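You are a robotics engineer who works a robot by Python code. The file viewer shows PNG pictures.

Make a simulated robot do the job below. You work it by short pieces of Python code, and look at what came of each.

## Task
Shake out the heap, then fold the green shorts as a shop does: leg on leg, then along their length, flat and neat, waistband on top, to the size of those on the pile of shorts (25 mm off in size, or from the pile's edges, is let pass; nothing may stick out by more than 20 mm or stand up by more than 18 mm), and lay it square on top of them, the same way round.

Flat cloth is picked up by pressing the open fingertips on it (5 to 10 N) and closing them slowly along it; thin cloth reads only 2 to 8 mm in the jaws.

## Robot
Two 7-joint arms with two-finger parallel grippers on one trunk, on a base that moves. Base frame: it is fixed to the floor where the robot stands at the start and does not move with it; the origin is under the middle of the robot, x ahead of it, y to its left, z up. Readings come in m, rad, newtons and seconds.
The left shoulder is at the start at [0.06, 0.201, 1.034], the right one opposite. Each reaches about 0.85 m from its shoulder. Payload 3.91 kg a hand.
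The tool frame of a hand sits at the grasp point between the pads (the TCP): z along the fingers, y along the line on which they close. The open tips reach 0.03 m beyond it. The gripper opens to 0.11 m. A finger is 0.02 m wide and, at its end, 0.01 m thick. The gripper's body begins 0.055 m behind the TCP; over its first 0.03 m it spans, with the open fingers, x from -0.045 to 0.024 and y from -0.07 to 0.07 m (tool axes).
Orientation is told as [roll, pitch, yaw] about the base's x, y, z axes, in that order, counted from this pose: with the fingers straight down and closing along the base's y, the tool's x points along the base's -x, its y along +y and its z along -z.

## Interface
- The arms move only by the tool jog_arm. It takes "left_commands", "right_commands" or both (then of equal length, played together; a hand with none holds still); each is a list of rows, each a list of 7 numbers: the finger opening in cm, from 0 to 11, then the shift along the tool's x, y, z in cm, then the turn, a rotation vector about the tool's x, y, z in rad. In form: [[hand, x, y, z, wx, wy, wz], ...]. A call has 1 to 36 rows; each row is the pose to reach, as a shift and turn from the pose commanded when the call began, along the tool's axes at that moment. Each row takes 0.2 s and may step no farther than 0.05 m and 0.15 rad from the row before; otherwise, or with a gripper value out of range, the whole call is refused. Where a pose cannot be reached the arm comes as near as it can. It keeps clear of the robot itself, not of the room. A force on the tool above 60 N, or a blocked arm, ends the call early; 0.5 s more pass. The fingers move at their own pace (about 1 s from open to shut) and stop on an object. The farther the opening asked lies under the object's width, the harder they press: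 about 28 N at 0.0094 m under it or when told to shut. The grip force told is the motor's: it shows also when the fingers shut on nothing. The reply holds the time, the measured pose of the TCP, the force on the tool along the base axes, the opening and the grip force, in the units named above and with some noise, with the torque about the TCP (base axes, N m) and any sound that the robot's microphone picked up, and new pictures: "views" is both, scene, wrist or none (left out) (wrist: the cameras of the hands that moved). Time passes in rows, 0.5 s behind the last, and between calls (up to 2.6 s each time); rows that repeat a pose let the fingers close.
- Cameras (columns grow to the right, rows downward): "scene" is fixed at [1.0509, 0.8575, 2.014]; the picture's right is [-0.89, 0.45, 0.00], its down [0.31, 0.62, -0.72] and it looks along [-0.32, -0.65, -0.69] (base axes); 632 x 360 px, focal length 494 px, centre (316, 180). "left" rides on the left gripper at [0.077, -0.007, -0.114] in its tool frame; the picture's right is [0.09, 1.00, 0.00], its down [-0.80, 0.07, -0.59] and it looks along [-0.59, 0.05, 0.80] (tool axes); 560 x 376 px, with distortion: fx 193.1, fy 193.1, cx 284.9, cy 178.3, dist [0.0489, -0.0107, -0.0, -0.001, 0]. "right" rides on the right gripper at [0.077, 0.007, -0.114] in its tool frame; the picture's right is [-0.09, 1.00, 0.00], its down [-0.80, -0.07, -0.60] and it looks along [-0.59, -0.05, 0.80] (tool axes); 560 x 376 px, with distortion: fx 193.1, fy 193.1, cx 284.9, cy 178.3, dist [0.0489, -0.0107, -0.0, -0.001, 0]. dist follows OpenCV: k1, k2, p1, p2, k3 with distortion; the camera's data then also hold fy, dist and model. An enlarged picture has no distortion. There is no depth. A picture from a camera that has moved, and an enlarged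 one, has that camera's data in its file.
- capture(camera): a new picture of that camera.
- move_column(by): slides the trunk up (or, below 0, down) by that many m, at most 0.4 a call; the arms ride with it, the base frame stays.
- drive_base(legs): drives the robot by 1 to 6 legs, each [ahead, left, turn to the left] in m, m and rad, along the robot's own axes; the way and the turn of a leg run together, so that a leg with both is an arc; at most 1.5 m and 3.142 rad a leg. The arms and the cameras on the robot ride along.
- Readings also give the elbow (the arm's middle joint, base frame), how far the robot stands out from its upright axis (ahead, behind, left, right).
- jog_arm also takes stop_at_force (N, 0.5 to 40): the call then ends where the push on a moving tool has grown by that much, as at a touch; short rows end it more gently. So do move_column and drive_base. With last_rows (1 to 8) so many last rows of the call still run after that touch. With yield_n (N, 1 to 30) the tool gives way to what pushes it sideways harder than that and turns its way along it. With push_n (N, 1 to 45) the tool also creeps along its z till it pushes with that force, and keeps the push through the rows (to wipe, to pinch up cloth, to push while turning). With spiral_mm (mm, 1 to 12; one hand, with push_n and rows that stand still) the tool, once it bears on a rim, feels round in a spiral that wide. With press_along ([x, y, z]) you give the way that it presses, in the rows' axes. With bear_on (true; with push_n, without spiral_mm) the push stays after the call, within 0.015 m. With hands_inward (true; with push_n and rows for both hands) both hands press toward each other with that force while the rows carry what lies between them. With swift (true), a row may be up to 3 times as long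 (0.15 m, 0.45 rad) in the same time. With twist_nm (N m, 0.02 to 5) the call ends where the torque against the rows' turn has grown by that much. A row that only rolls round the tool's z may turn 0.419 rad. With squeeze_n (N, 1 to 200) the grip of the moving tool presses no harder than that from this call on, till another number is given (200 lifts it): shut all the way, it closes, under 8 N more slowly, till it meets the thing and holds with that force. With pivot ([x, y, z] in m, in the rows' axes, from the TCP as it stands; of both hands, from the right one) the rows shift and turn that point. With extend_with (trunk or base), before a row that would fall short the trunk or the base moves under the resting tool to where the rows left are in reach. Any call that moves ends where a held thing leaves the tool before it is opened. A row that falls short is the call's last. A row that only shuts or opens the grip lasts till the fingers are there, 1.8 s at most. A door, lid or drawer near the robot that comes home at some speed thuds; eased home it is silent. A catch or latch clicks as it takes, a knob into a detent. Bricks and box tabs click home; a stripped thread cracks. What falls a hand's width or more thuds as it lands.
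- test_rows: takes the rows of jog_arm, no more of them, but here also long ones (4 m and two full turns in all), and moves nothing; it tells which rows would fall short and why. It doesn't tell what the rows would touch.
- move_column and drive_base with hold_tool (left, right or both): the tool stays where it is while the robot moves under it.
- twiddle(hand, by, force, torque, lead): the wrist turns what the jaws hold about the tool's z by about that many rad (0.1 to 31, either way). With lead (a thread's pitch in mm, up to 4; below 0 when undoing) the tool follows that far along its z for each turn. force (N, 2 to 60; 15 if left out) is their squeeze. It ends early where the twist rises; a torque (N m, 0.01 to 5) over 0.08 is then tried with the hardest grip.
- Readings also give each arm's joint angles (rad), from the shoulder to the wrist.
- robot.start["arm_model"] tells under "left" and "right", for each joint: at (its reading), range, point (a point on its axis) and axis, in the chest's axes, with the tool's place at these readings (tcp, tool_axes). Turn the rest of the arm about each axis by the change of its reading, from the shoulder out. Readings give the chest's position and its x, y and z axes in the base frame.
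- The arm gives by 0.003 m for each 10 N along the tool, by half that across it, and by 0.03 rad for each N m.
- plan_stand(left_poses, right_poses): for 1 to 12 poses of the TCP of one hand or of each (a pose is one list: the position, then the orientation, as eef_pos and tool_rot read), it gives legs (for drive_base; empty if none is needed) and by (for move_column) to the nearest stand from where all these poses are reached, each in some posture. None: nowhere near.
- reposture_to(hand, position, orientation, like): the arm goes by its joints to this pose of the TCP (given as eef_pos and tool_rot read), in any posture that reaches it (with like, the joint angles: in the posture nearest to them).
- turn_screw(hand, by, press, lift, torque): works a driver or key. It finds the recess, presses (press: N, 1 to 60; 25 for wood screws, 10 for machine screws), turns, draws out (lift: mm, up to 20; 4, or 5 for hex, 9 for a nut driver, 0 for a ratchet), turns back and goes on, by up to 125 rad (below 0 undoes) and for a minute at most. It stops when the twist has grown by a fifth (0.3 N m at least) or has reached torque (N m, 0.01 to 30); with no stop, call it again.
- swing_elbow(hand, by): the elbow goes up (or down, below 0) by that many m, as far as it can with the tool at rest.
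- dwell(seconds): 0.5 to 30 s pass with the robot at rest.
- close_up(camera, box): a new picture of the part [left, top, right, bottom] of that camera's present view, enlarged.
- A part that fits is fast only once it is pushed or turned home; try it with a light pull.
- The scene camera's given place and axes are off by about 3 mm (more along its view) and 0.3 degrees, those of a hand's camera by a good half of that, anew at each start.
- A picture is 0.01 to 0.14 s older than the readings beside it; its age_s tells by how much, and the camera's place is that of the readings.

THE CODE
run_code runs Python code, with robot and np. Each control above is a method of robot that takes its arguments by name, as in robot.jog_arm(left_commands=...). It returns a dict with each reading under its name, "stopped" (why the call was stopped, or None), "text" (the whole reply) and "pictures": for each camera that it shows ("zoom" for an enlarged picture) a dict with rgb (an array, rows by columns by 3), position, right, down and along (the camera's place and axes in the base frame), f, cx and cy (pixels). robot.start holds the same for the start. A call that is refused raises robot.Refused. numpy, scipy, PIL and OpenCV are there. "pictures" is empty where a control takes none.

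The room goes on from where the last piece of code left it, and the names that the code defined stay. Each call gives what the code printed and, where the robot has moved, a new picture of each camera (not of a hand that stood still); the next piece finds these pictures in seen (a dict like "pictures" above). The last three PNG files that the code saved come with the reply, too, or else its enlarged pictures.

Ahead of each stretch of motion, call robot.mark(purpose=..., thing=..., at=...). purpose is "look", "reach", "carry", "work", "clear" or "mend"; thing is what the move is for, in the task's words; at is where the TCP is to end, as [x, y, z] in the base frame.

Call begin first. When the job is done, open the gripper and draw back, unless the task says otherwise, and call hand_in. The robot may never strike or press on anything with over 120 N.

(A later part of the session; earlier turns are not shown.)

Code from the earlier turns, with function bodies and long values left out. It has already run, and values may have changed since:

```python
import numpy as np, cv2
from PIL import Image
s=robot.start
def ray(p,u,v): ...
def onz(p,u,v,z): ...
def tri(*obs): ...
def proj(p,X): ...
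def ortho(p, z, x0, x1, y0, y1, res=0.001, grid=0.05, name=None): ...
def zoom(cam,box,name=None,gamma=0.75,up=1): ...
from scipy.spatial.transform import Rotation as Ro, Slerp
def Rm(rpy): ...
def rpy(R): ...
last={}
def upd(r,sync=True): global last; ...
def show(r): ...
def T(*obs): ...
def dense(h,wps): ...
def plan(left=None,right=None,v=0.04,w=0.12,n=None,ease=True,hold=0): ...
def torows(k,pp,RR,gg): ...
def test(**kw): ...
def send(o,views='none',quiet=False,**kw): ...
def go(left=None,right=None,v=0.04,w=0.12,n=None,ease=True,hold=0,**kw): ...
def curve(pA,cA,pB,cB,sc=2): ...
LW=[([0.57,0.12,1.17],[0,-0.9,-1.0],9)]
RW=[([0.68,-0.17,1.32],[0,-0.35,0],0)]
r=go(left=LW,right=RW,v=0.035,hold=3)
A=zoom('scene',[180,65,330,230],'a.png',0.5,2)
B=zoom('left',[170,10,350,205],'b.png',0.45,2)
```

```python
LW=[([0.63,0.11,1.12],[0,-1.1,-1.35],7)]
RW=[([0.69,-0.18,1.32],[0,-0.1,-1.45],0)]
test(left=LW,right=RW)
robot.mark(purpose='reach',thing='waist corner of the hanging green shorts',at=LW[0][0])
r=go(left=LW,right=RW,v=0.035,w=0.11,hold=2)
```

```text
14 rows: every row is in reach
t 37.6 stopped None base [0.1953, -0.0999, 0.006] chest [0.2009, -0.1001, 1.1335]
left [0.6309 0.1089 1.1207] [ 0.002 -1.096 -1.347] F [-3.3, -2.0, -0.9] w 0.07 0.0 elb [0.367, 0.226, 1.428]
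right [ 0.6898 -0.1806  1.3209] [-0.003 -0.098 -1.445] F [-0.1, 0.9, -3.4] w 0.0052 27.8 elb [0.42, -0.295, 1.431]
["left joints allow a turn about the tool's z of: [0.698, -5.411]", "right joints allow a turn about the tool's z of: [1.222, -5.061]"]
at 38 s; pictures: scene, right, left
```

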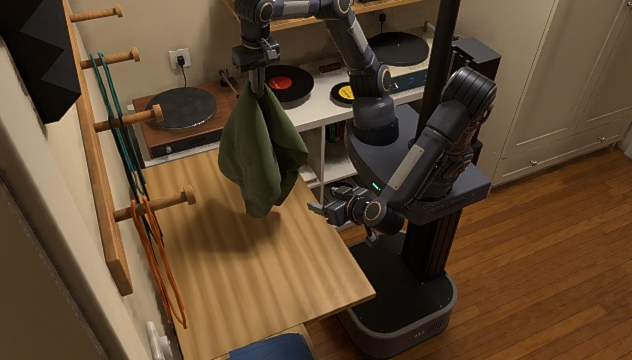

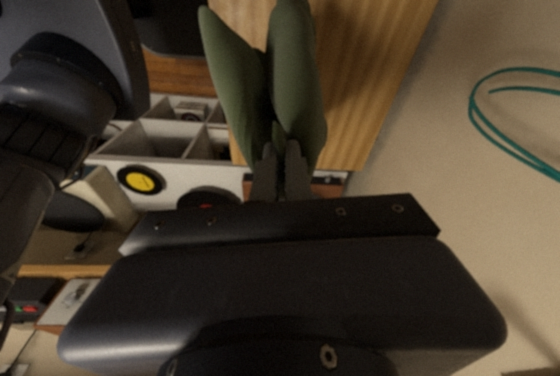

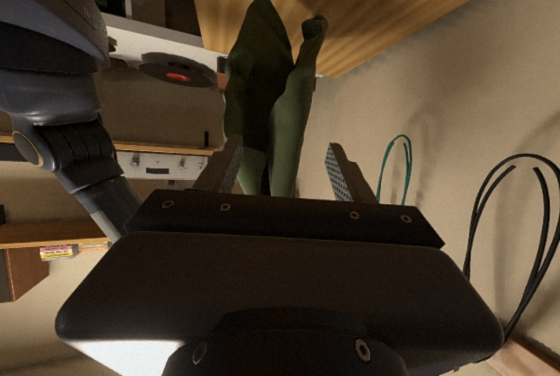

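```python
S4=dict(seen)
def zoom2(cam,box,name,gamma=0.6,up=2,rot=False,gain=None):
    z=robot.close_up(camera=cam,box=[int(b) for b in box])['pictures']['zoom']
    im=z['rgb'].astype(np.float32)
    im=cv2.bilateralFilter(im,5,10,2)
    im=np.clip(im/255.*(gain or 1),0,1)**gamma*255
    im=cv2.resize(im.astype(np.uint8),None,fx=up,fy=up,interpolation=cv2.INTER_CUBIC)
    Image.fromarray(im).save(name);return z
A=zoom2('scene',[210,70,320,190],'a.png',0.6,gain=2.2)
B=zoom2('left',[210,70,330,200],'b.png',0.6,gain=3)
C=zoom2('right',[190,0,340,140],'c.png',0.6,gain=2)
```

```text
at 42 s; pictures: a.png, b.png, c.png
```

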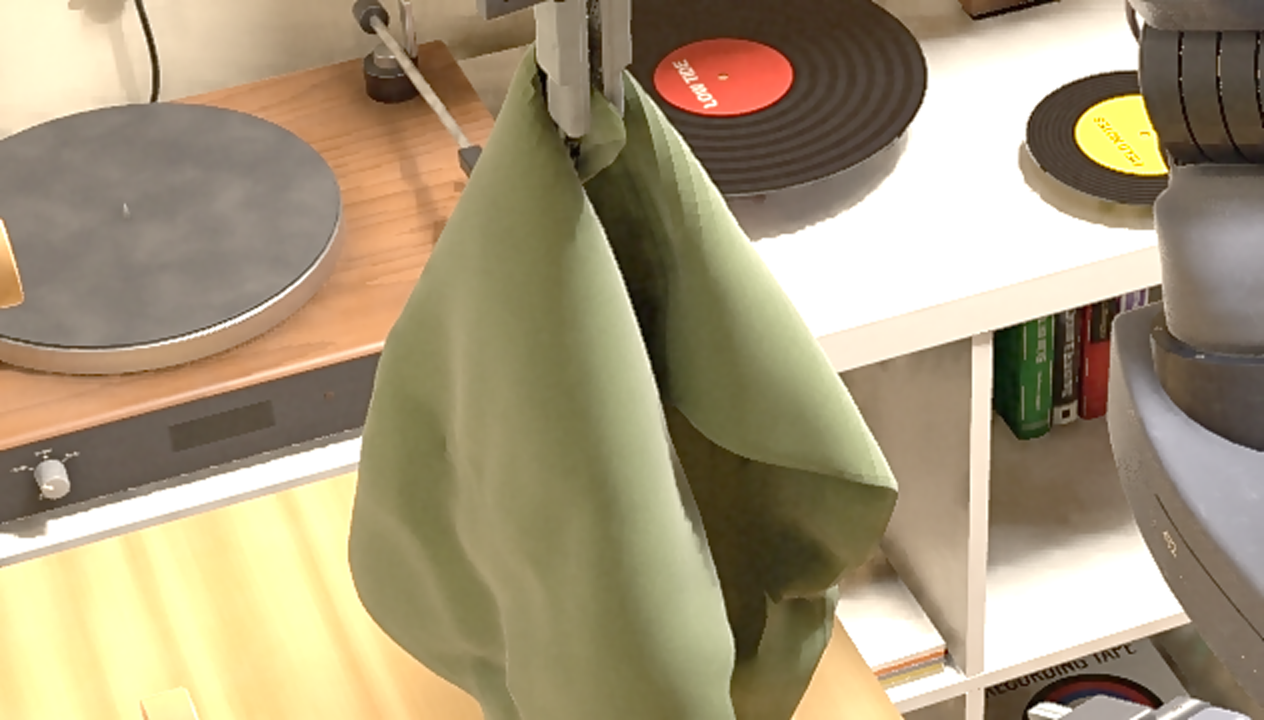

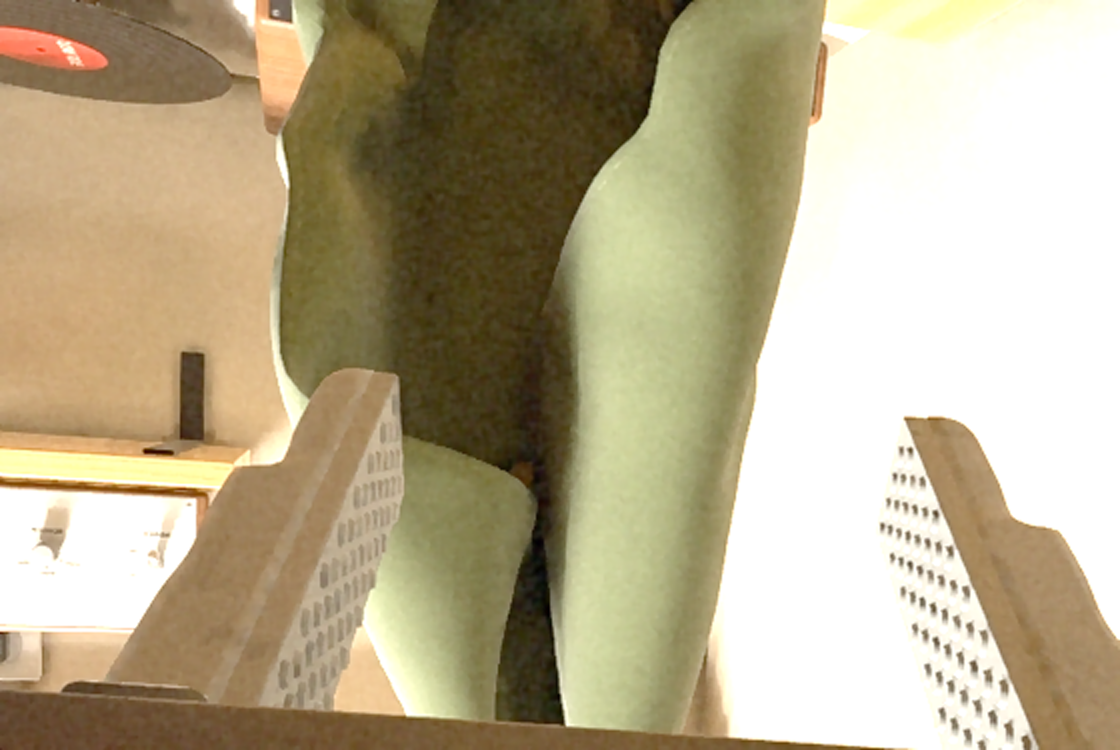

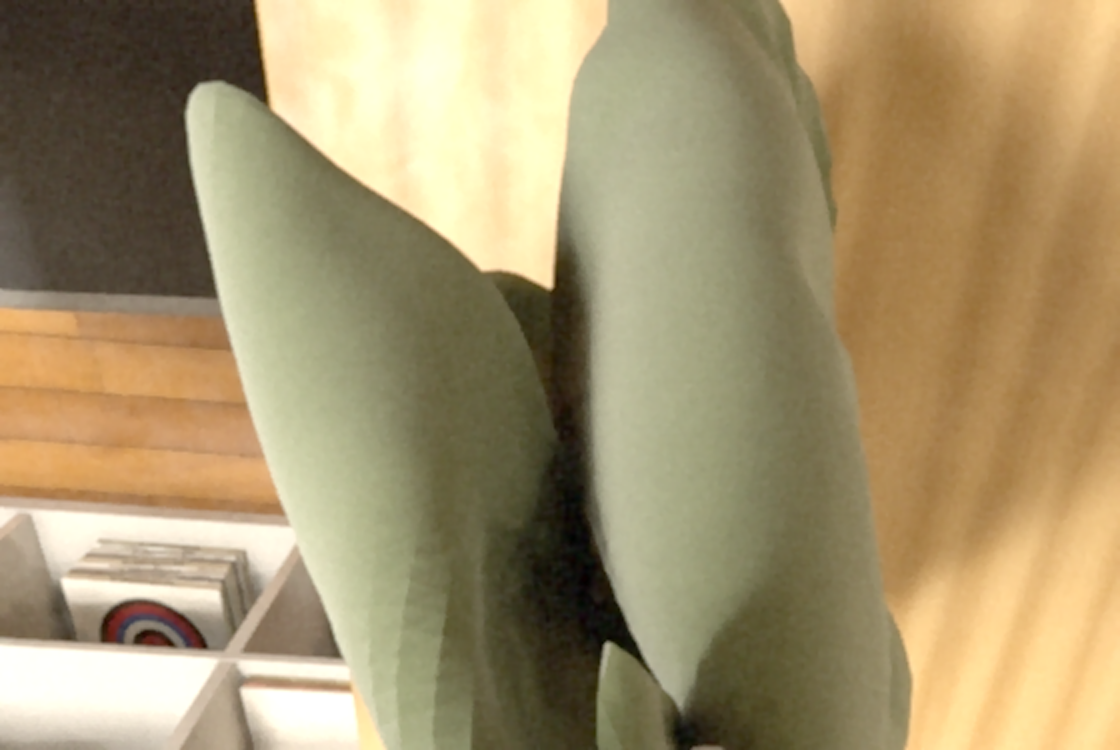

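```python
print('bend',T((A,895,490),(C,210,88)))
eA=[(895,490),(850,478),(800,468),(750,460),(715,442),(690,422),(670,402)]
eB=[(283,370),(300,400),(405,435),(460,452),(505,472),(535,495)]
eC=[(210,85),(260,100),(340,170),(420,220),(485,272),(525,340),(552,430)]
curve(A,eA,B,eB);print()
curve(A,eA,C,eC);print()
curve(B,[(535,495),(520,560),(500,650),(495,715)],A,[(670,402),(668,340),(665,270),(640,170)])
print('other roll')
curve(B,[(660,50),(645,120),(600,180),(560,260),(545,310)],A,[(665,400),(690,490),(715,570),(735,650),(733,715)])
B2=zoom2('left',[235,125,300,190],'b.png',0.6,gain=5)
A2=zoom2('scene',[255,110,310,160],'a.png',0.6,gain=4)
```

```text
bend (array([ 0.5835, -0.1133,  1.099 ]), [0.004, 0.004])
(895, 490) [ 0.5891 -0.11    1.1016] [0.0, 0.0] [321. 407.]
(850, 478) [ 0.6066 -0.1227  1.106 ] [0.0, 0.0] [379. 426.]
(800, 468) [ 0.6269 -0.1348  1.1108] [0.0001, 0.0001] [441. 446.]
(750, 460) [ 0.6489 -0.1428  1.1179] [0.0, 0.0] [504. 472.]
(715, 442) [ 0.6616 -0.1538  1.1255] [0.0, 0.0] [534. 494.]
(690, 422) [ 0.6658 -0.1723  1.1263] [0.0008, 0.0008] [535. 495.]
(670, 402) [ 0.6687 -0.1894  1.1272] [0.0008, 0.0008] [535. 495.]

(895, 490) [ 0.5873 -0.1139  1.0979] [0.0, 0.0] [246.  96.]
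(850, 478) [ 0.6058 -0.1245  1.1044] [0.0, 0.0] [326. 158.]
(800, 468) [ 0.627  -0.1348  1.1108] [0.0, 0.0] [415. 217.]
(750, 460) [ 0.646  -0.1498  1.1116] [0.0001, 0.0001] [497. 292.]
(715, 442) [ 0.6553 -0.17    1.1112] [0.0, 0.0] [537. 381.]
(690, 422) [ 0.6611 -0.1809  1.1177] [0.002, 0.002] [552. 430.]
(670, 402) [ 0.6667 -0.1778  1.1344] [0.0065, 0.0065] [552. 430.]

(535, 495) [ 0.6684 -0.1916  1.1277] [0.0, 0.0] [670. 397.]
(520, 560) [ 0.6651 -0.1977  1.1538] [0.0, 0.0] [668. 345.]
(500, 650) [ 0.6607 -0.2065  1.1917] [0.0, 0.0] [664. 267.]
(495, 715) [ 0.6619 -0.2184  1.2219] [0.0, 0.0] [648. 201.]
other roll
(660, 50) [ 0.681  -0.1078  0.9908] [0.0028, 0.0028] [733. 715.]
(645, 120) [ 0.6795 -0.1053  1.0097] [0.0001, 0.0001] [734. 694.]
(600, 180) [ 0.6709 -0.1229  1.0246] [0.0, 0.0] [734. 645.]
(560, 260) [ 0.6656 -0.1551  1.0453] [0.0001, 0.0001] [715. 570.]
(545, 310) [ 0.6646 -0.173   1.0604] [0.0001, 0.0001] [701. 524.]
at 42 s; pictures: b.png, a.png
```

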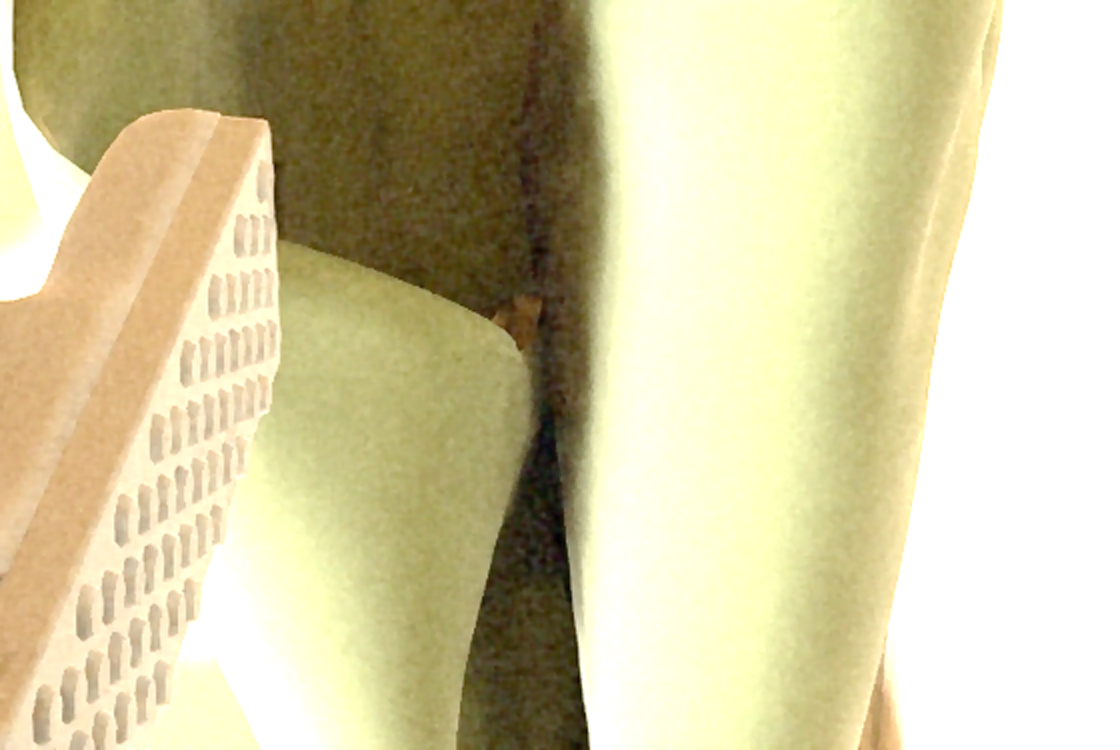

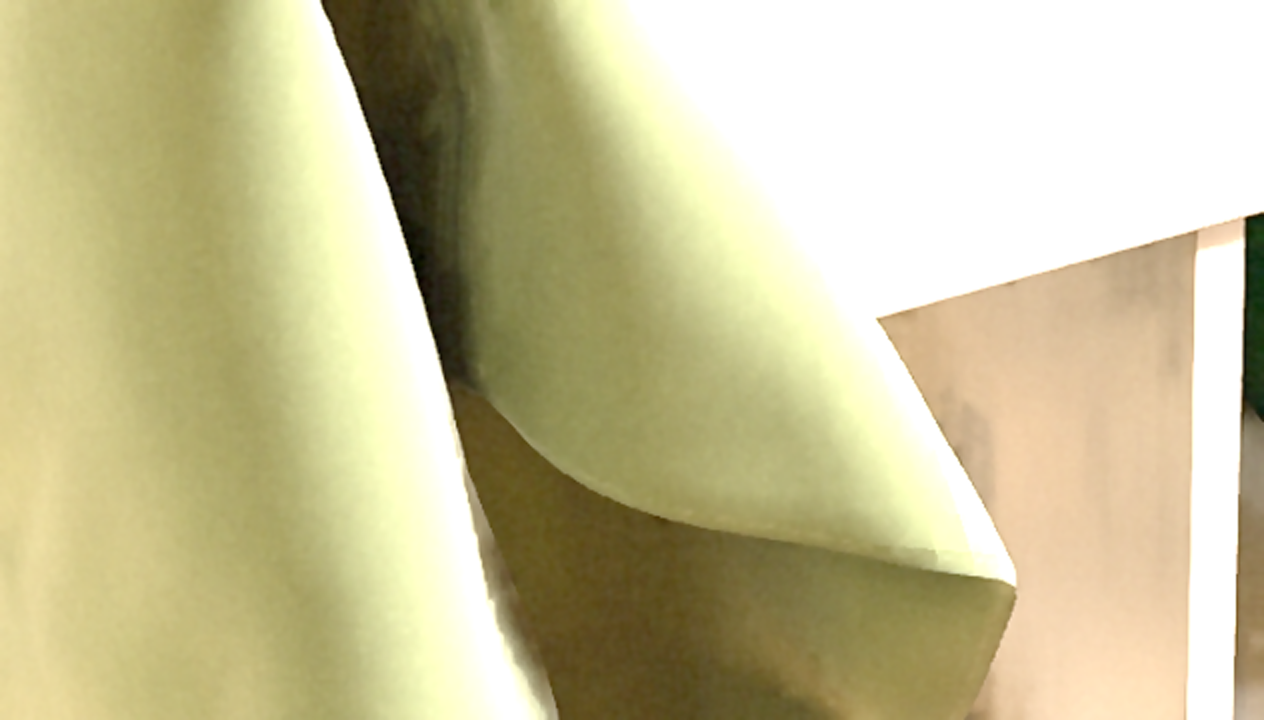

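```python
def ax(f,y):
    f=np.array(f,float);f/=np.linalg.norm(f);y=np.array(y,float);y-=f*(y@f);y/=np.linalg.norm(y)
    return np.stack([np.cross(y,f),y,f],1)
Rg=Rm([0,-np.radians(130),-np.radians(58)]);f=Rg[:,2];print(Rg.round(2))
tipG=np.array([0.647,-0.154,1.140])
pre=np.array([0.606,-0.085,1.072])-0.03*f
LW=[(pre,Rg,3.8),(np.array([0.632,-0.132,1.088])-0.03*f,Rg,3.8),(tipG-0.03*f,Rg,3.8)]
test(left=LW)
print(pre, last['left_joint angles'])
```

```text
[[ 0.34  0.85  0.41]
 [-0.55  0.53 -0.65]
 [-0.77  0.    0.64]]
15 rows: left hand would fall short: row 12, 13, 14, 15 (row 12: joint 2, 7 at its end (1 is at the shoulder); short by 0.02 m and 0.017 rad; another posture of the arm reaches the last pose; with extend_with the robot looks for a place from which the rows are in reach)
[ 0.59382175 -0.06551072  1.05271637] [0.15, 0.332, -0.325, 1.871, 0.899, 1.281, -2.276]
at 42 s; pictures: scene
```

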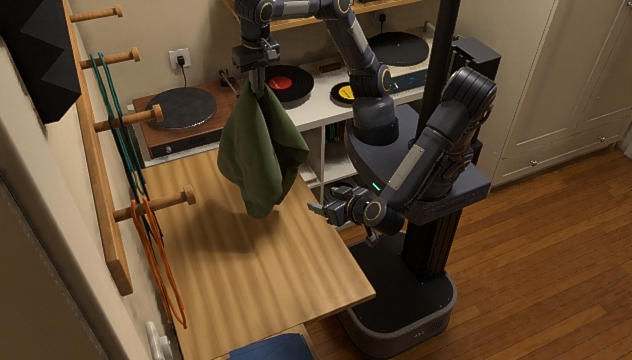

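```python
from scipy.optimize import least_squares
AM=s['arm_model']
def fk(h,q,full=False):
    m=AM[h];R=np.eye(3);t=np.zeros(3);pts=[]
    for i in range(7):
        a=np.array(m['axis'][i]);a=a/np.linalg.norm(a);p=np.array(m['point'][i])
        pts.append(R@p+t)
        Ri=Ro.from_rotvec(a*(q[i]-m['at'][i])).as_matrix()
        t=R@(p-Ri@p)+t;R=R@Ri
    P=R@np.array(m['tcp'])+t;RR=R@np.array(m['tool_axes']).T
    return (P,RR,np.array(pts)) if full else (P,RR)
def chest(r=None):
    r=r or last
    return np.array(r['chest position']),np.array(r['chest axes']).T
def ik(h,p,R,q0=None,ch=None,wq=0.01):
    c,Rc=ch or chest();p=Rc.T@(np.array(p)-c);R=Rc.T@R
    q0=np.array(q0 if q0 is not None else last[h+'_joint angles'],float);rg=np.array(AM[h]['range'])
    def e(q):
        P,RR=fk(h,q);return np.r_[(P-p)*10,Ro.from_matrix(R.T@RR).as_rotvec()*2,wq*(q-q0)]
    o=least_squares(e,np.clip(q0,rg[:,0]+0.031,rg[:,1]-0.031),bounds=(rg[:,0]+0.03,rg[:,1]-0.03))
    P,RR,pts=fk(h,o.x,True)
    return o.x,float(np.linalg.norm(P-p)),pts@Rc.T+c
c,Rc=chest()
for h in ('left','right'): print(Rc@fk(h,last[h+'_joint angles'])[0]+c,last[h+'_eef_pos'])
for th in (120,130):
  for az in (-45,-58):
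    Rg=Rm([0,-np.radians(th),np.radians(az)])
    for flip in (0,1):
        R_=Rg@Ro.from_rotvec([0,0,np.pi*flip]).as_matrix()
        q0=np.array(last['left_joint angles']);q0[6]+=np.pi*flip
        for d in ([0,0,0],[0.03,0,0.06]):
            q,e,pts=ik('left',tipG-0.03*Rg[:,2]+d,R_,q0)
            print(th,az,flip,d,q.round(2),round(e,3),pts[3].round(2))
```

```text
[0.62938629 0.10920768 1.12126492] [0.6309, 0.1089, 1.1207]
[ 0.68790288 -0.18072655  1.3219462 ] [0.6898, -0.1806, 1.3209]
120 -45 0 [0, 0, 0] [-0.74  1.05 -0.5   2.24  2.83  1.98 -2.97] 0.013 [ 0.48 -0.03  1.36]
120 -45 0 [0.03, 0, 0.06] [-0.75  0.94 -0.51  2.19  2.83  1.9  -2.97] 0.0 [ 0.46 -0.    1.39]
120 -45 1 [0, 0, 0] [-0.13  1.06  0.14  2.22  2.41  1.86 -0.45] 0.0 [0.55 0.12 1.3 ]
120 -45 1 [0.03, 0, 0.06] [-0.22  0.85  0.1   2.19  2.54  1.7  -0.26] 0.0 [0.51 0.13 1.36]
120 -58 0 [0, 0, 0] [-0.57  1.03 -0.47  2.15  2.48  1.98 -2.97] 0.01 [0.5  0.01 1.35]
120 -58 0 [0.03, 0, 0.06] [-0.51  0.87 -0.38  2.1   2.44  1.84 -2.97] 0.0 [0.49 0.06 1.38]
120 -58 1 [0, 0, 0] [-0.03  1.02  0.12  2.14  2.14  1.71 -0.26] 0.0 [0.55 0.16 1.3 ]
120 -58 1 [0.03, 0, 0.06] [-0.11  0.83  0.1   2.1   2.24  1.6  -0.07] 0.0 [0.51 0.15 1.36]
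130 -45 0 [0, 0, 0] [-0.7   1.06 -0.44  2.17  2.83  1.98 -2.97] 0.029 [ 0.49 -0.02  1.35]
130 -45 0 [0.03, 0, 0.06] [-0.7   0.99 -0.45  2.1   2.83  1.98 -2.97] 0.011 [ 0.48 -0.    1.37]
130 -45 1 [0, 0, 0] [-0.03  1.2   0.23  2.1   2.24  1.94 -0.55] 0.0 [0.57 0.13 1.25]
130 -45 1 [0.03, 0, 0.06] [-0.12  1.    0.21  2.09  2.41  1.84 -0.36] 0.0 [0.54 0.13 1.32]
130 -58 0 [0, 0, 0] [-0.46  1.05 -0.34  2.07  2.43  1.98 -2.97] 0.024 [0.52 0.04 1.34]
130 -58 0 [0.03, 0, 0.06] [-0.49  0.97 -0.33  2.02  2.48  1.98 -2.97] 0.005 [0.51 0.05 1.36]
130 -58 1 [0, 0, 0] [ 0.05  1.16  0.22  2.04  2.03  1.8  -0.34] 0.0 [0.57 0.16 1.25]
130 -58 1 [0.03, 0, 0.06] [-0.03  0.98  0.2   2.01  2.17  1.73 -0.16] 0.0 [0.54 0.16 1.31]
at 42 s; pictures: none, as the robot has not moved
```

```python
def roll(R,a): return R@Ro.from_rotvec([0,0,a]).as_matrix()
Rg0=Rm([0,-np.radians(128),-np.radians(58)]);f=Rg0[:,2];Rg=roll(Rg0,-np.pi)
pre=np.array([0.602,-0.078,1.072])-0.03*f
Rmid=roll(Rm([0,-np.radians(95),-np.radians(68)]),-np.pi/2)
LW=[([0.60,0.02,1.08],Rmid,5),(pre,Rg,3.8)]
test(left=LW,w=0.14)
robot.mark(purpose='reach',thing='tucked-in waist flap of the green shorts',at=list(tipG-0.03*f))
r=go(left=LW,w=0.14)
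print(r['left_joint angles'])
B=zoom2('left',[200,60,370,200],'b.png',0.6,gain=3)
```

```text
25 rows: every row is in reach
t 47.6 stopped None base [0.1954, -0.0999, 0.006] chest [0.2013, -0.1003, 1.1336]
left [ 0.5912 -0.0585  1.0536] [-3.138  0.908 -1.004] F [0.4, 2.6, 0.5] w 0.0391 0.1 elb [0.548, 0.273, 1.168]
right [ 0.6899 -0.1809  1.3209] [-0.003 -0.098 -1.445] F [0.0, 1.2, -3.5] w 0.0052 28.0 elb [0.419, -0.296, 1.431]
["left joints allow a turn about the tool's z of: [2.443, -3.491]"]
[0.478, 1.299, 0.262, 2.115, 1.595, 1.688, -0.48]
at 48 s; pictures: scene, left, b.png
```

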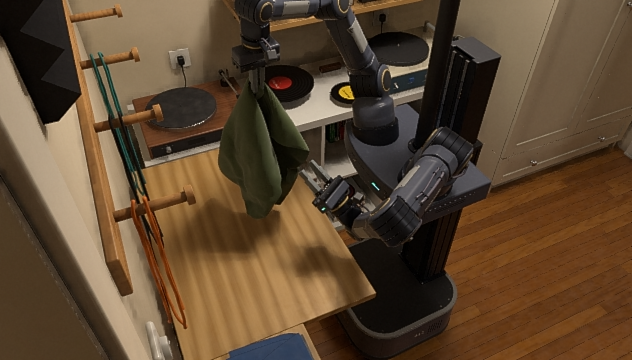

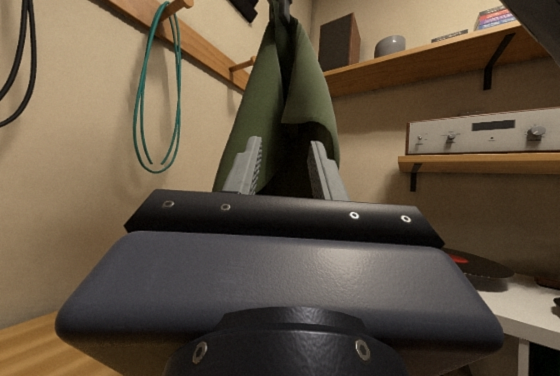

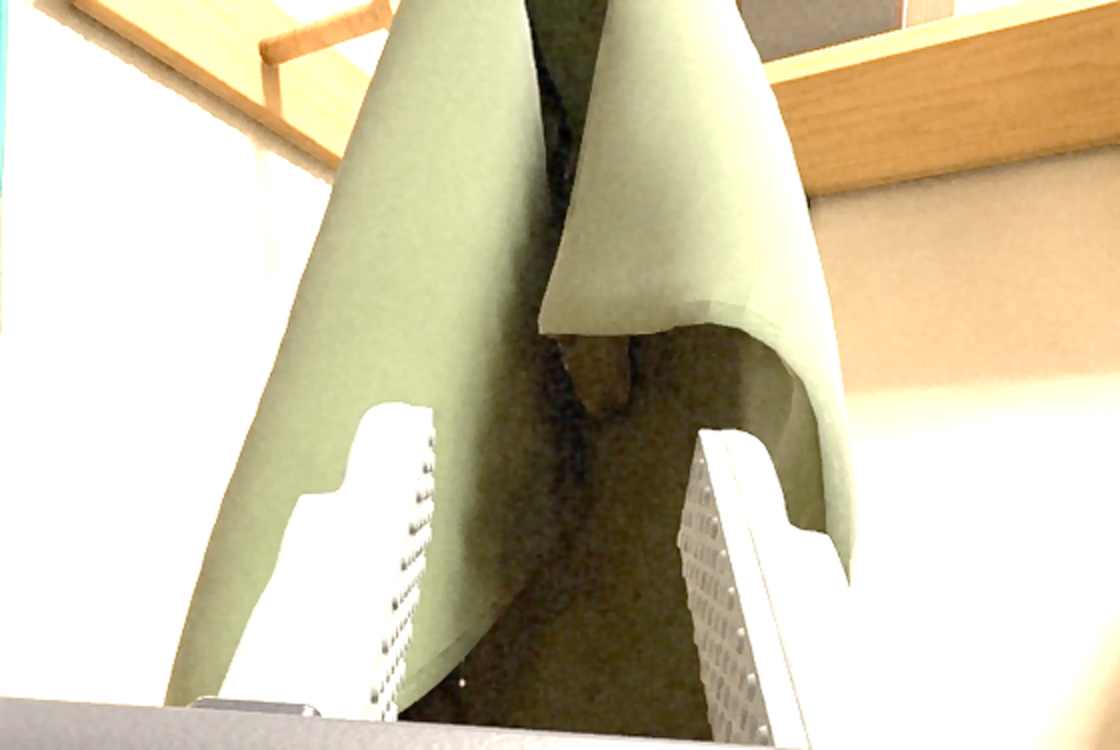

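```python
print(T((B,600,415),(B2,538,297)))
curve(B,[(541,330),(600,337),(660,333),(710,323),(760,340),(800,375)],A,eA)
im=cv2.resize((np.clip(B['rgb']/255.*2.5,0,1)**0.6*255).astype(np.uint8),None,fx=2,fy=2)
n_=Rg[:,1]
for tp in ([0.602,-0.078,1.072],[0.63,-0.13,1.088],tipG):
    for sg in (-1,1):
        u,v=2*proj(B,np.array(tp)+sg*0.019*n_)[0];cv2.circle(im,(int(u),int(v)),5,(255,0,0),-1)
Image.fromarray(im).save('b.png')
```

```text
(array([ 0.6702, -0.2167,  1.1179]), [0.0018, 0.0018])
(541, 330) [ 0.6445 -0.1386  1.1182] [0.0, 0.0] [762. 462.]
(600, 337) [ 0.6254 -0.1309  1.1124] [0.0, 0.0] [806. 469.]
(660, 333) [ 0.6064 -0.1194  1.1078] [0.0, 0.0] [853. 479.]
(710, 323) [ 0.5918 -0.108   1.1046] [0.0, 0.0] [892. 489.]
(760, 340) [ 0.5862 -0.1123  1.101 ] [0.0024, 0.0024] [895. 490.]
(800, 375) [ 0.5819 -0.1189  1.0956] [0.0038, 0.0038] [895. 490.]
at 48 s; pictures: b.png
```

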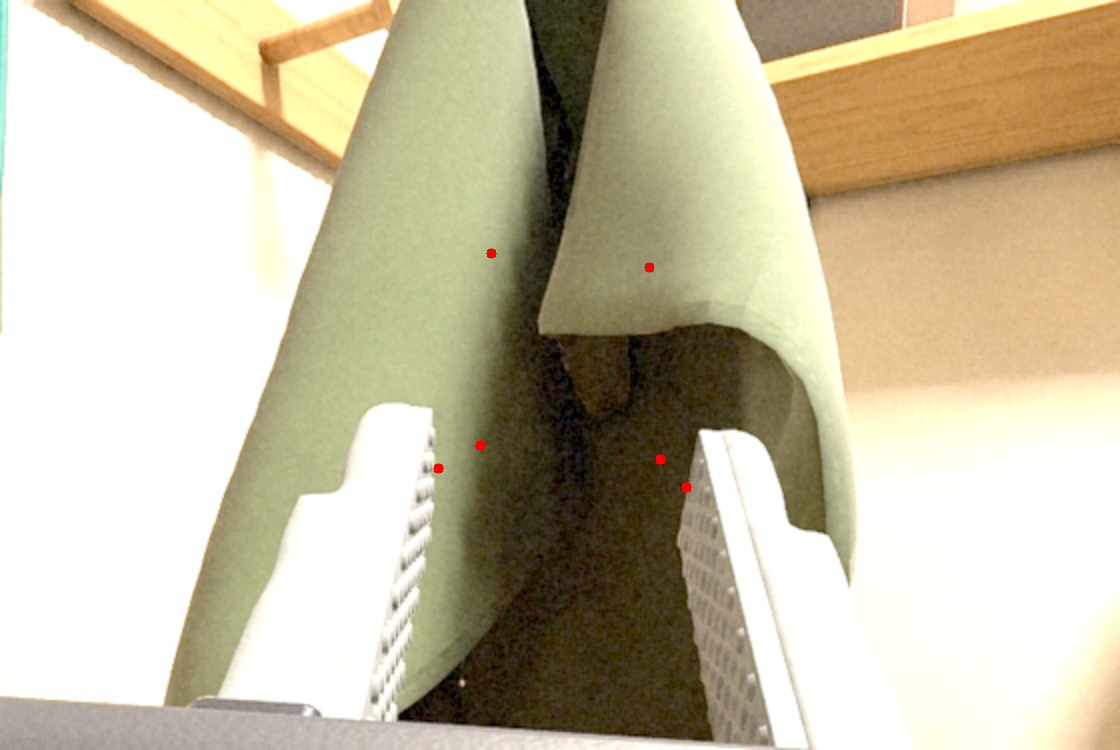

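```python
tipG=np.array([0.657,-0.186,1.136])
LW=[(np.array([0.630,-0.135,1.082])-0.03*f,Rg,3.6),(np.array([0.648,-0.172,1.100])-0.03*f,Rg,3.6),(tipG-0.03*f,Rg,3.6)]
test(left=LW,v=0.02)
r=go(left=LW,v=0.02)
B=zoom2('left',[200,60,370,200],'b.png',0.6,gain=3)
A3=zoom2('scene',[230,100,340,200],'a.png',0.6,gain=2.5)
C3=zoom2('right',[170,0,350,140],'c.png',0.6,gain=2.5)
```

```text
9 rows: every row is in reach
t 50.1 stopped None base [0.1953, -0.0999, 0.006] chest [0.2014, -0.1007, 1.133]
left [ 0.6459 -0.1672  1.1175] [-3.138  0.906 -1.007] F [0.6, 2.2, 0.2] w 0.036 0.2 elb [0.574, 0.204, 1.197]
right [ 0.6899 -0.1814  1.3208] [-0.003 -0.098 -1.445] F [0.1, 1.4, -3.2] w 0.0052 27.8 elb [0.42, -0.295, 1.43]
["left joints allow a turn about the tool's z of: [2.793, -3.491]"]
at 51 s; pictures: scene, left, b.png, a.png, c.png
```

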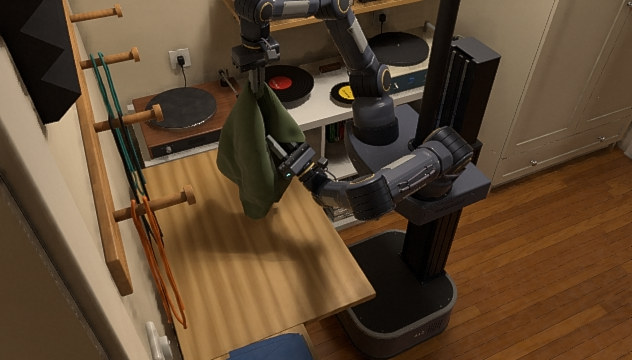

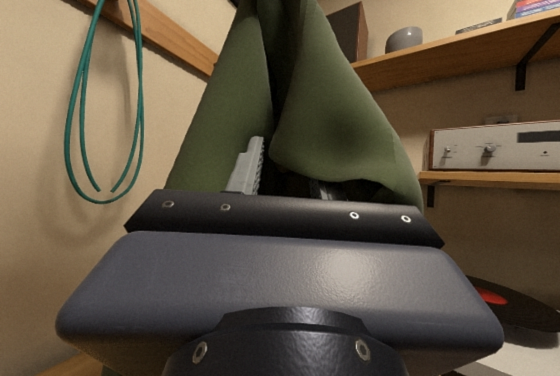

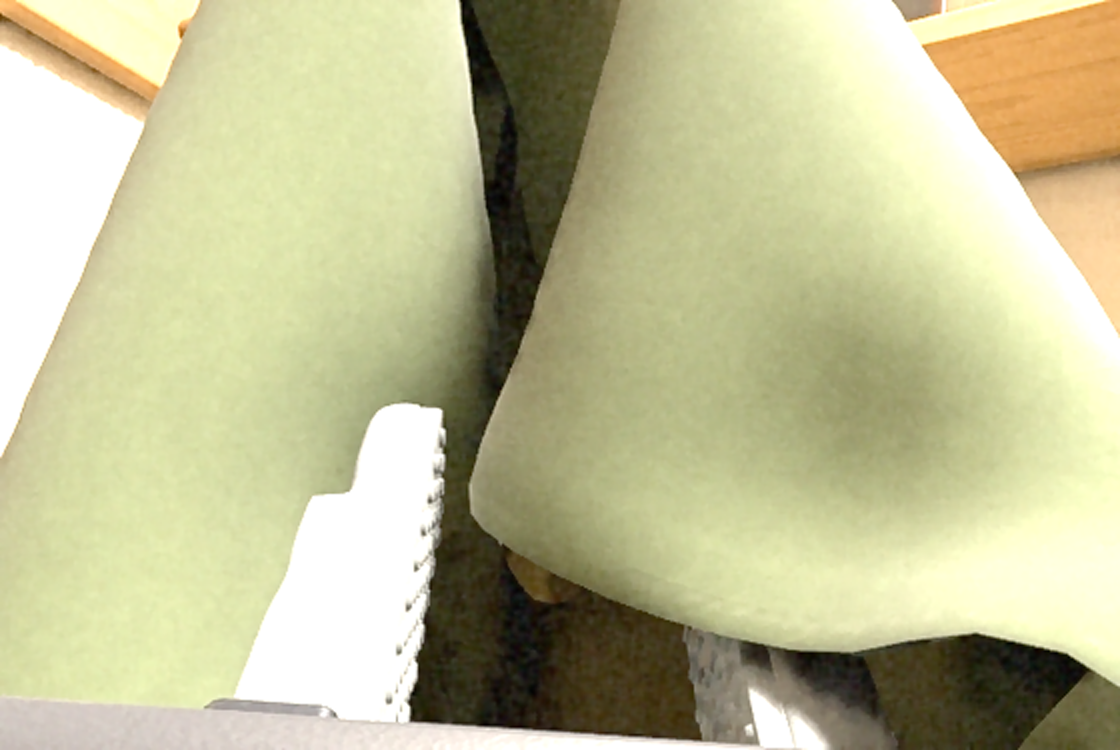

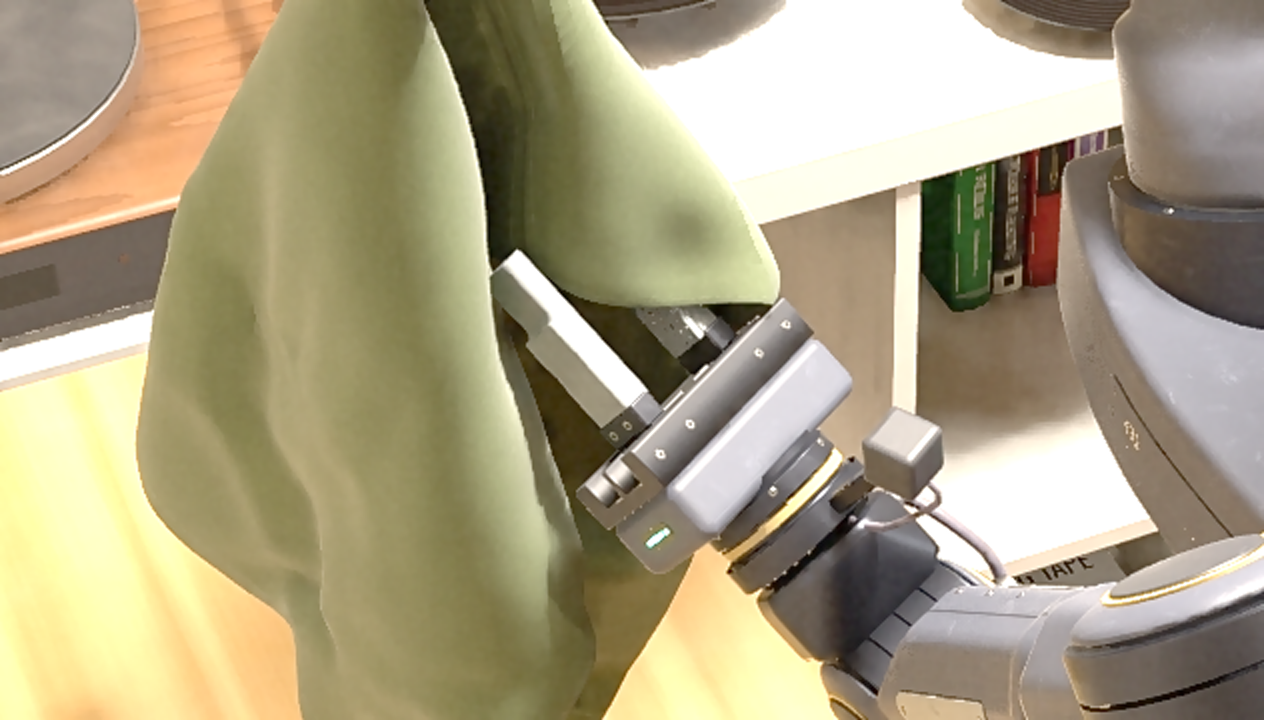

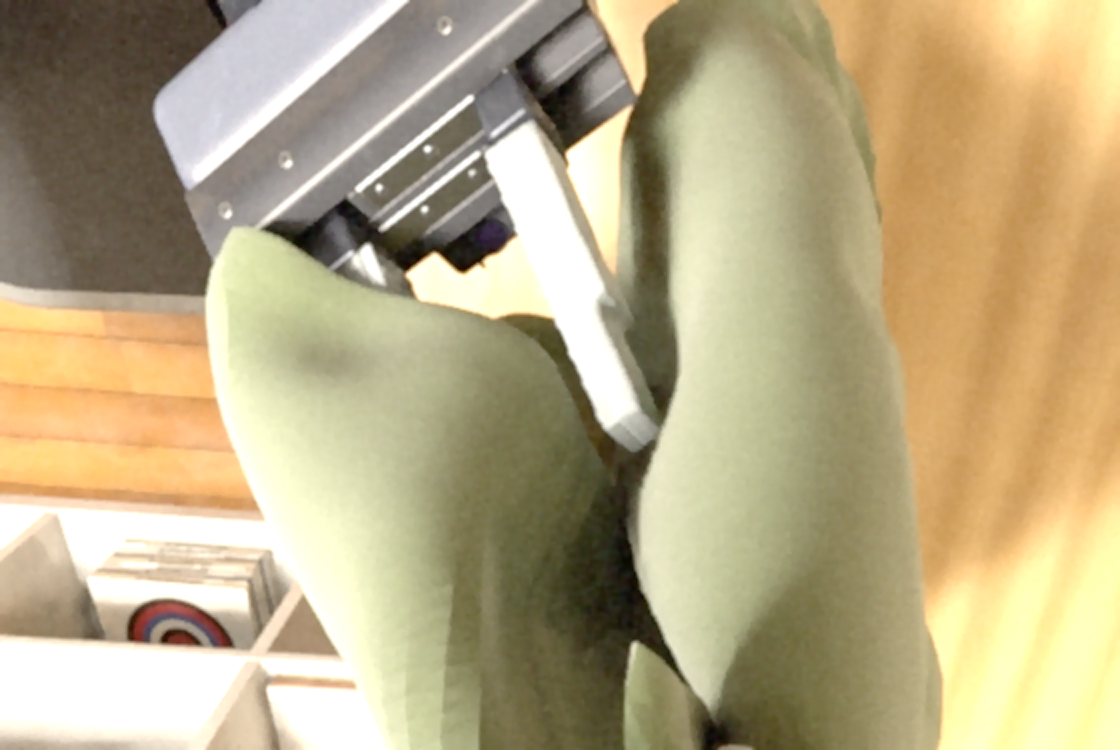

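```python
curve(B,[(470,510),(510,550),(560,578),(620,603),(700,635),(830,652)],A3,[(515,245),(535,268),(560,290),(600,303),(640,307),(700,304),(775,302)])
o,d=ray(B,548/2,602/2)
for y in (-0.21,-0.22,-0.23,-0.24): print(o+d*(y-o[1])/d[1])
print(tipG, T((A3,510,260),(C3,635,440)))
```

```text
(470, 510) [ 0.6707 -0.1825  1.1304] [0.0, 0.0] [537. 270.]
(510, 550) [ 0.6689 -0.1921  1.1253] [0.0, 0.0] [532. 265.]
(560, 578) [ 0.669  -0.2096  1.1226] [0.0, 0.0] [516. 246.]
(620, 603) [ 0.6322 -0.1588  1.115 ] [0.0, 0.0] [652. 306.]
(700, 635) [ 0.622  -0.159   1.1117] [0.0, 0.0] [675. 305.]
(830, 652) [ 0.6059 -0.1539  1.1104] [0.0, 0.0] [718. 304.]
[ 0.67133306 -0.21        1.11826679]
[ 0.67706343 -0.22        1.11893469]
[ 0.68279379 -0.23        1.11960259]
[ 0.68852416 -0.24        1.12027049]
[ 0.657 -0.186  1.136] (array([ 0.6791, -0.1777,  1.1416]), [0.0039, 0.0039])
at 51 s; pictures: none, as the robot has not moved
```

```python
tipG=np.array([0.661,-0.199,1.147])
o=plan(left=[(tipG-0.03*f,Rg,3.6)],n=2)
rows,end=o['left'];rows.append([0.]+rows[-1][1:]);o['left']=(rows,(end[0],end[1],0.))
r=send(o)
B=zoom2('left',[200,60,370,200],'b.png',0.6,gain=3)
C3=zoom2('right',[170,0,350,140],'c.png',0.6,gain=2.5)
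```

```text
t 57.8 stopped None base [0.1953, -0.0999, 0.006] chest [0.2014, -0.1007, 1.1337]
left [ 0.6499 -0.1791  1.1289] [-3.138  0.908 -1.005] F [0.5, 2.1, 0.2] w 0.0039 5.7 elb [0.575, 0.198, 1.202]
right [ 0.6899 -0.1813  1.3208] [-0.003 -0.098 -1.445] F [-0.1, 1.2, -3.2] w 0.0052 27.7 elb [0.419, -0.296, 1.431]
["left joints allow a turn about the tool's z of: [2.967, -3.491]"]
at 59 s; pictures: scene, left, b.png, c.png
```

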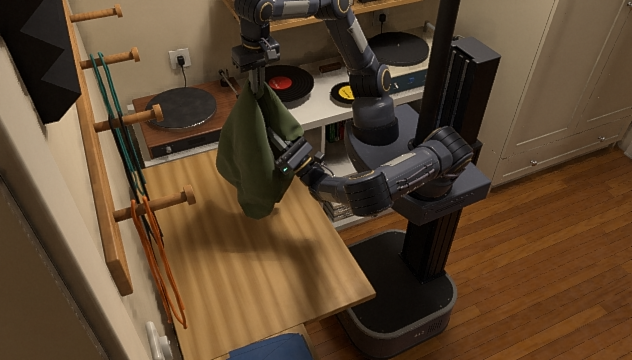

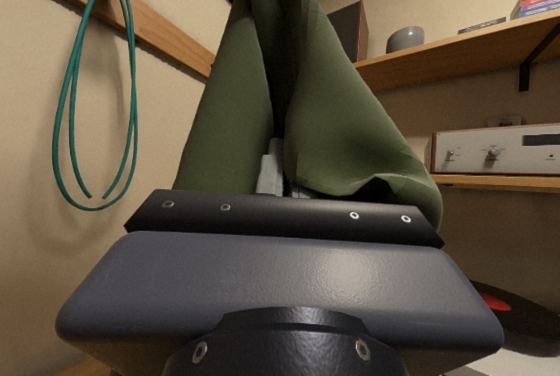

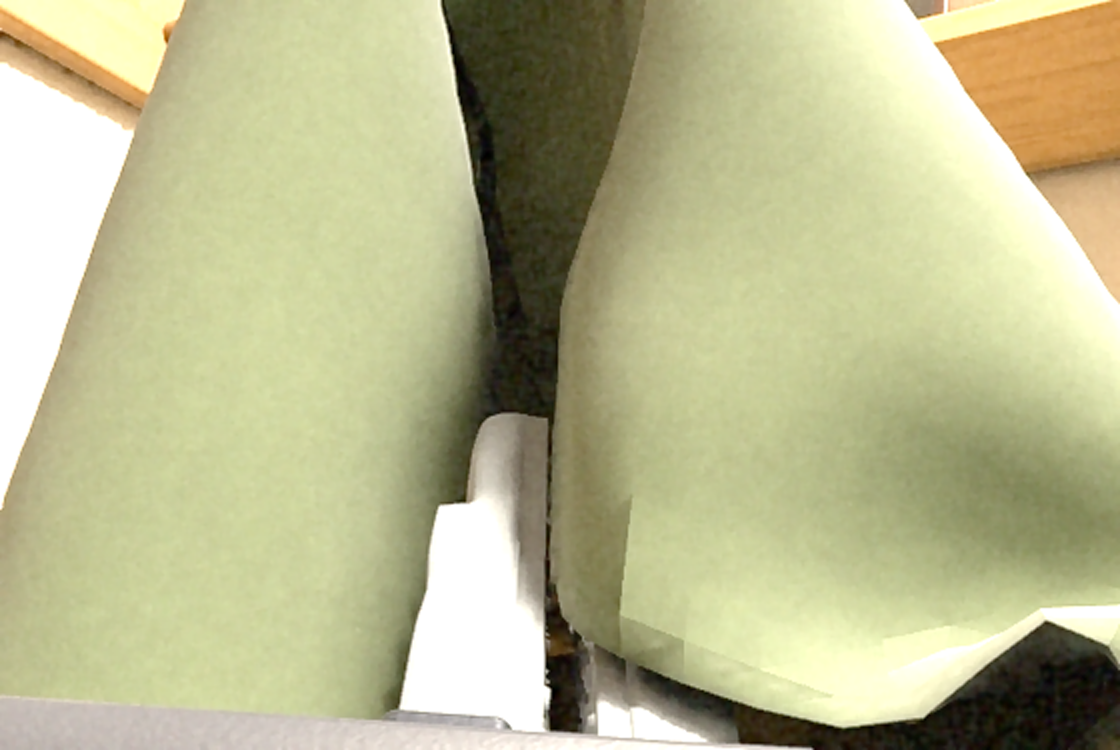

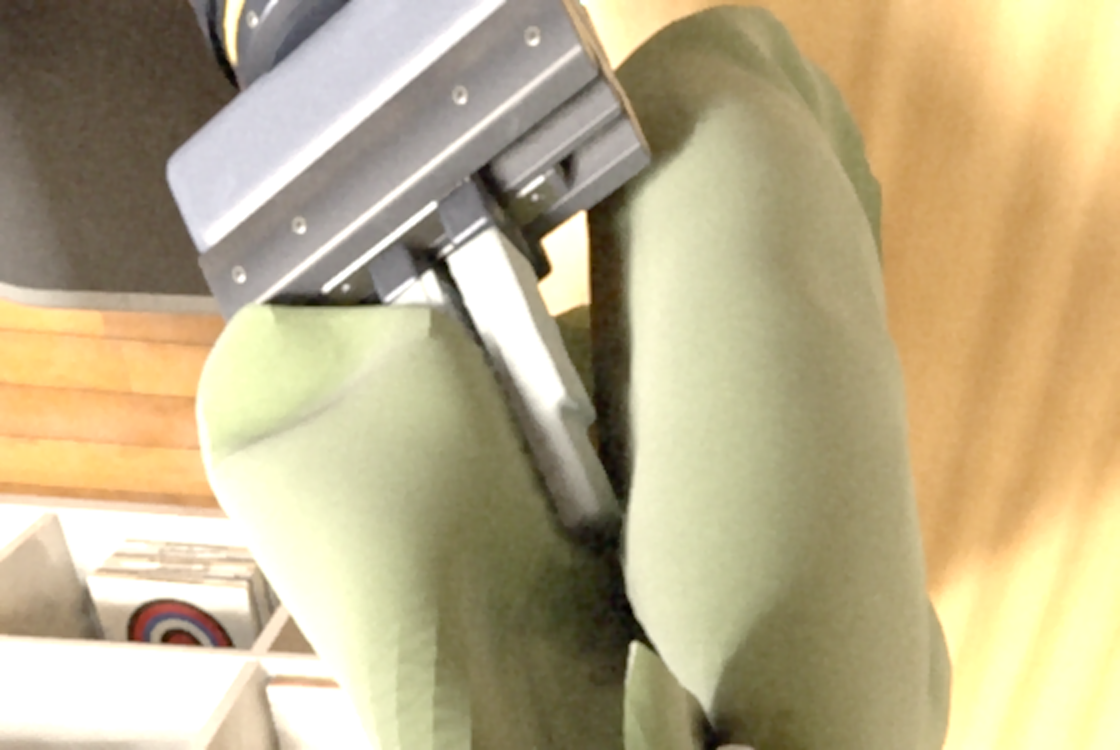

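```python
def Lo(th,az,ro): return roll(Rm([0,-np.radians(th),np.radians(az)]),ro)
def tp(t,R,g=None): return (np.array(t)-0.03*R[:,2],R,g)
LW=[tp([0.625,-0.125,1.17],Lo(122,-60,-np.pi+0.8),0),tp([0.615,-0.075,1.26],Lo(108,-68,-np.pi+1.9),0),tp([0.62,-0.062,1.37],Lo(92,-75,-0.1),0)]
RW=[([0.685,-0.185,1.325],[0,-0.1,-1.45],0),([0.66,-0.2,1.36],[0.1,-0.1,-1.4],0),([0.63,-0.215,1.40],[0.2,-0.1,-1.35],0)]
test(left=LW,right=RW,w=0.14)
robot.mark(purpose='work',thing='green shorts: draw the waist corner out',at=list(LW[-1][0]))
r=go(left=LW,right=RW,w=0.14)
print(r['left_joint angles'])
A3=zoom2('scene',[220,20,380,200],'a.png',0.6,gain=2)
B=zoom2('left',[200,60,370,200],'b.png',0.6,gain=2)
```

```text
23 rows: every row is in reach
t 64.0 stopped None base [0.1953, -0.0999, 0.006] chest [0.2002, -0.1006, 1.1338]
left [ 0.6114 -0.0368  1.369 ] [-1.93  -1.471  0.618] F [-3.0, -9.7, -0.6] w 0.0038 5.3 elb [0.263, 0.218, 1.451]
right [ 0.6292 -0.2144  1.4012] [ 0.204 -0.087 -1.349] F [0.4, 8.3, -2.6] w 0.0055 27.7 elb [0.344, -0.346, 1.458]
["left joints allow a turn about the tool's z of: [1.047, -4.712]", "right joints allow a turn about the tool's z of: [1.222, -4.887]"]
[0.236, 0.014, 0.311, 1.892, 1.375, 1.152, -1.81]
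at 65 s; pictures: scene, right, left, a.png, b.png
```

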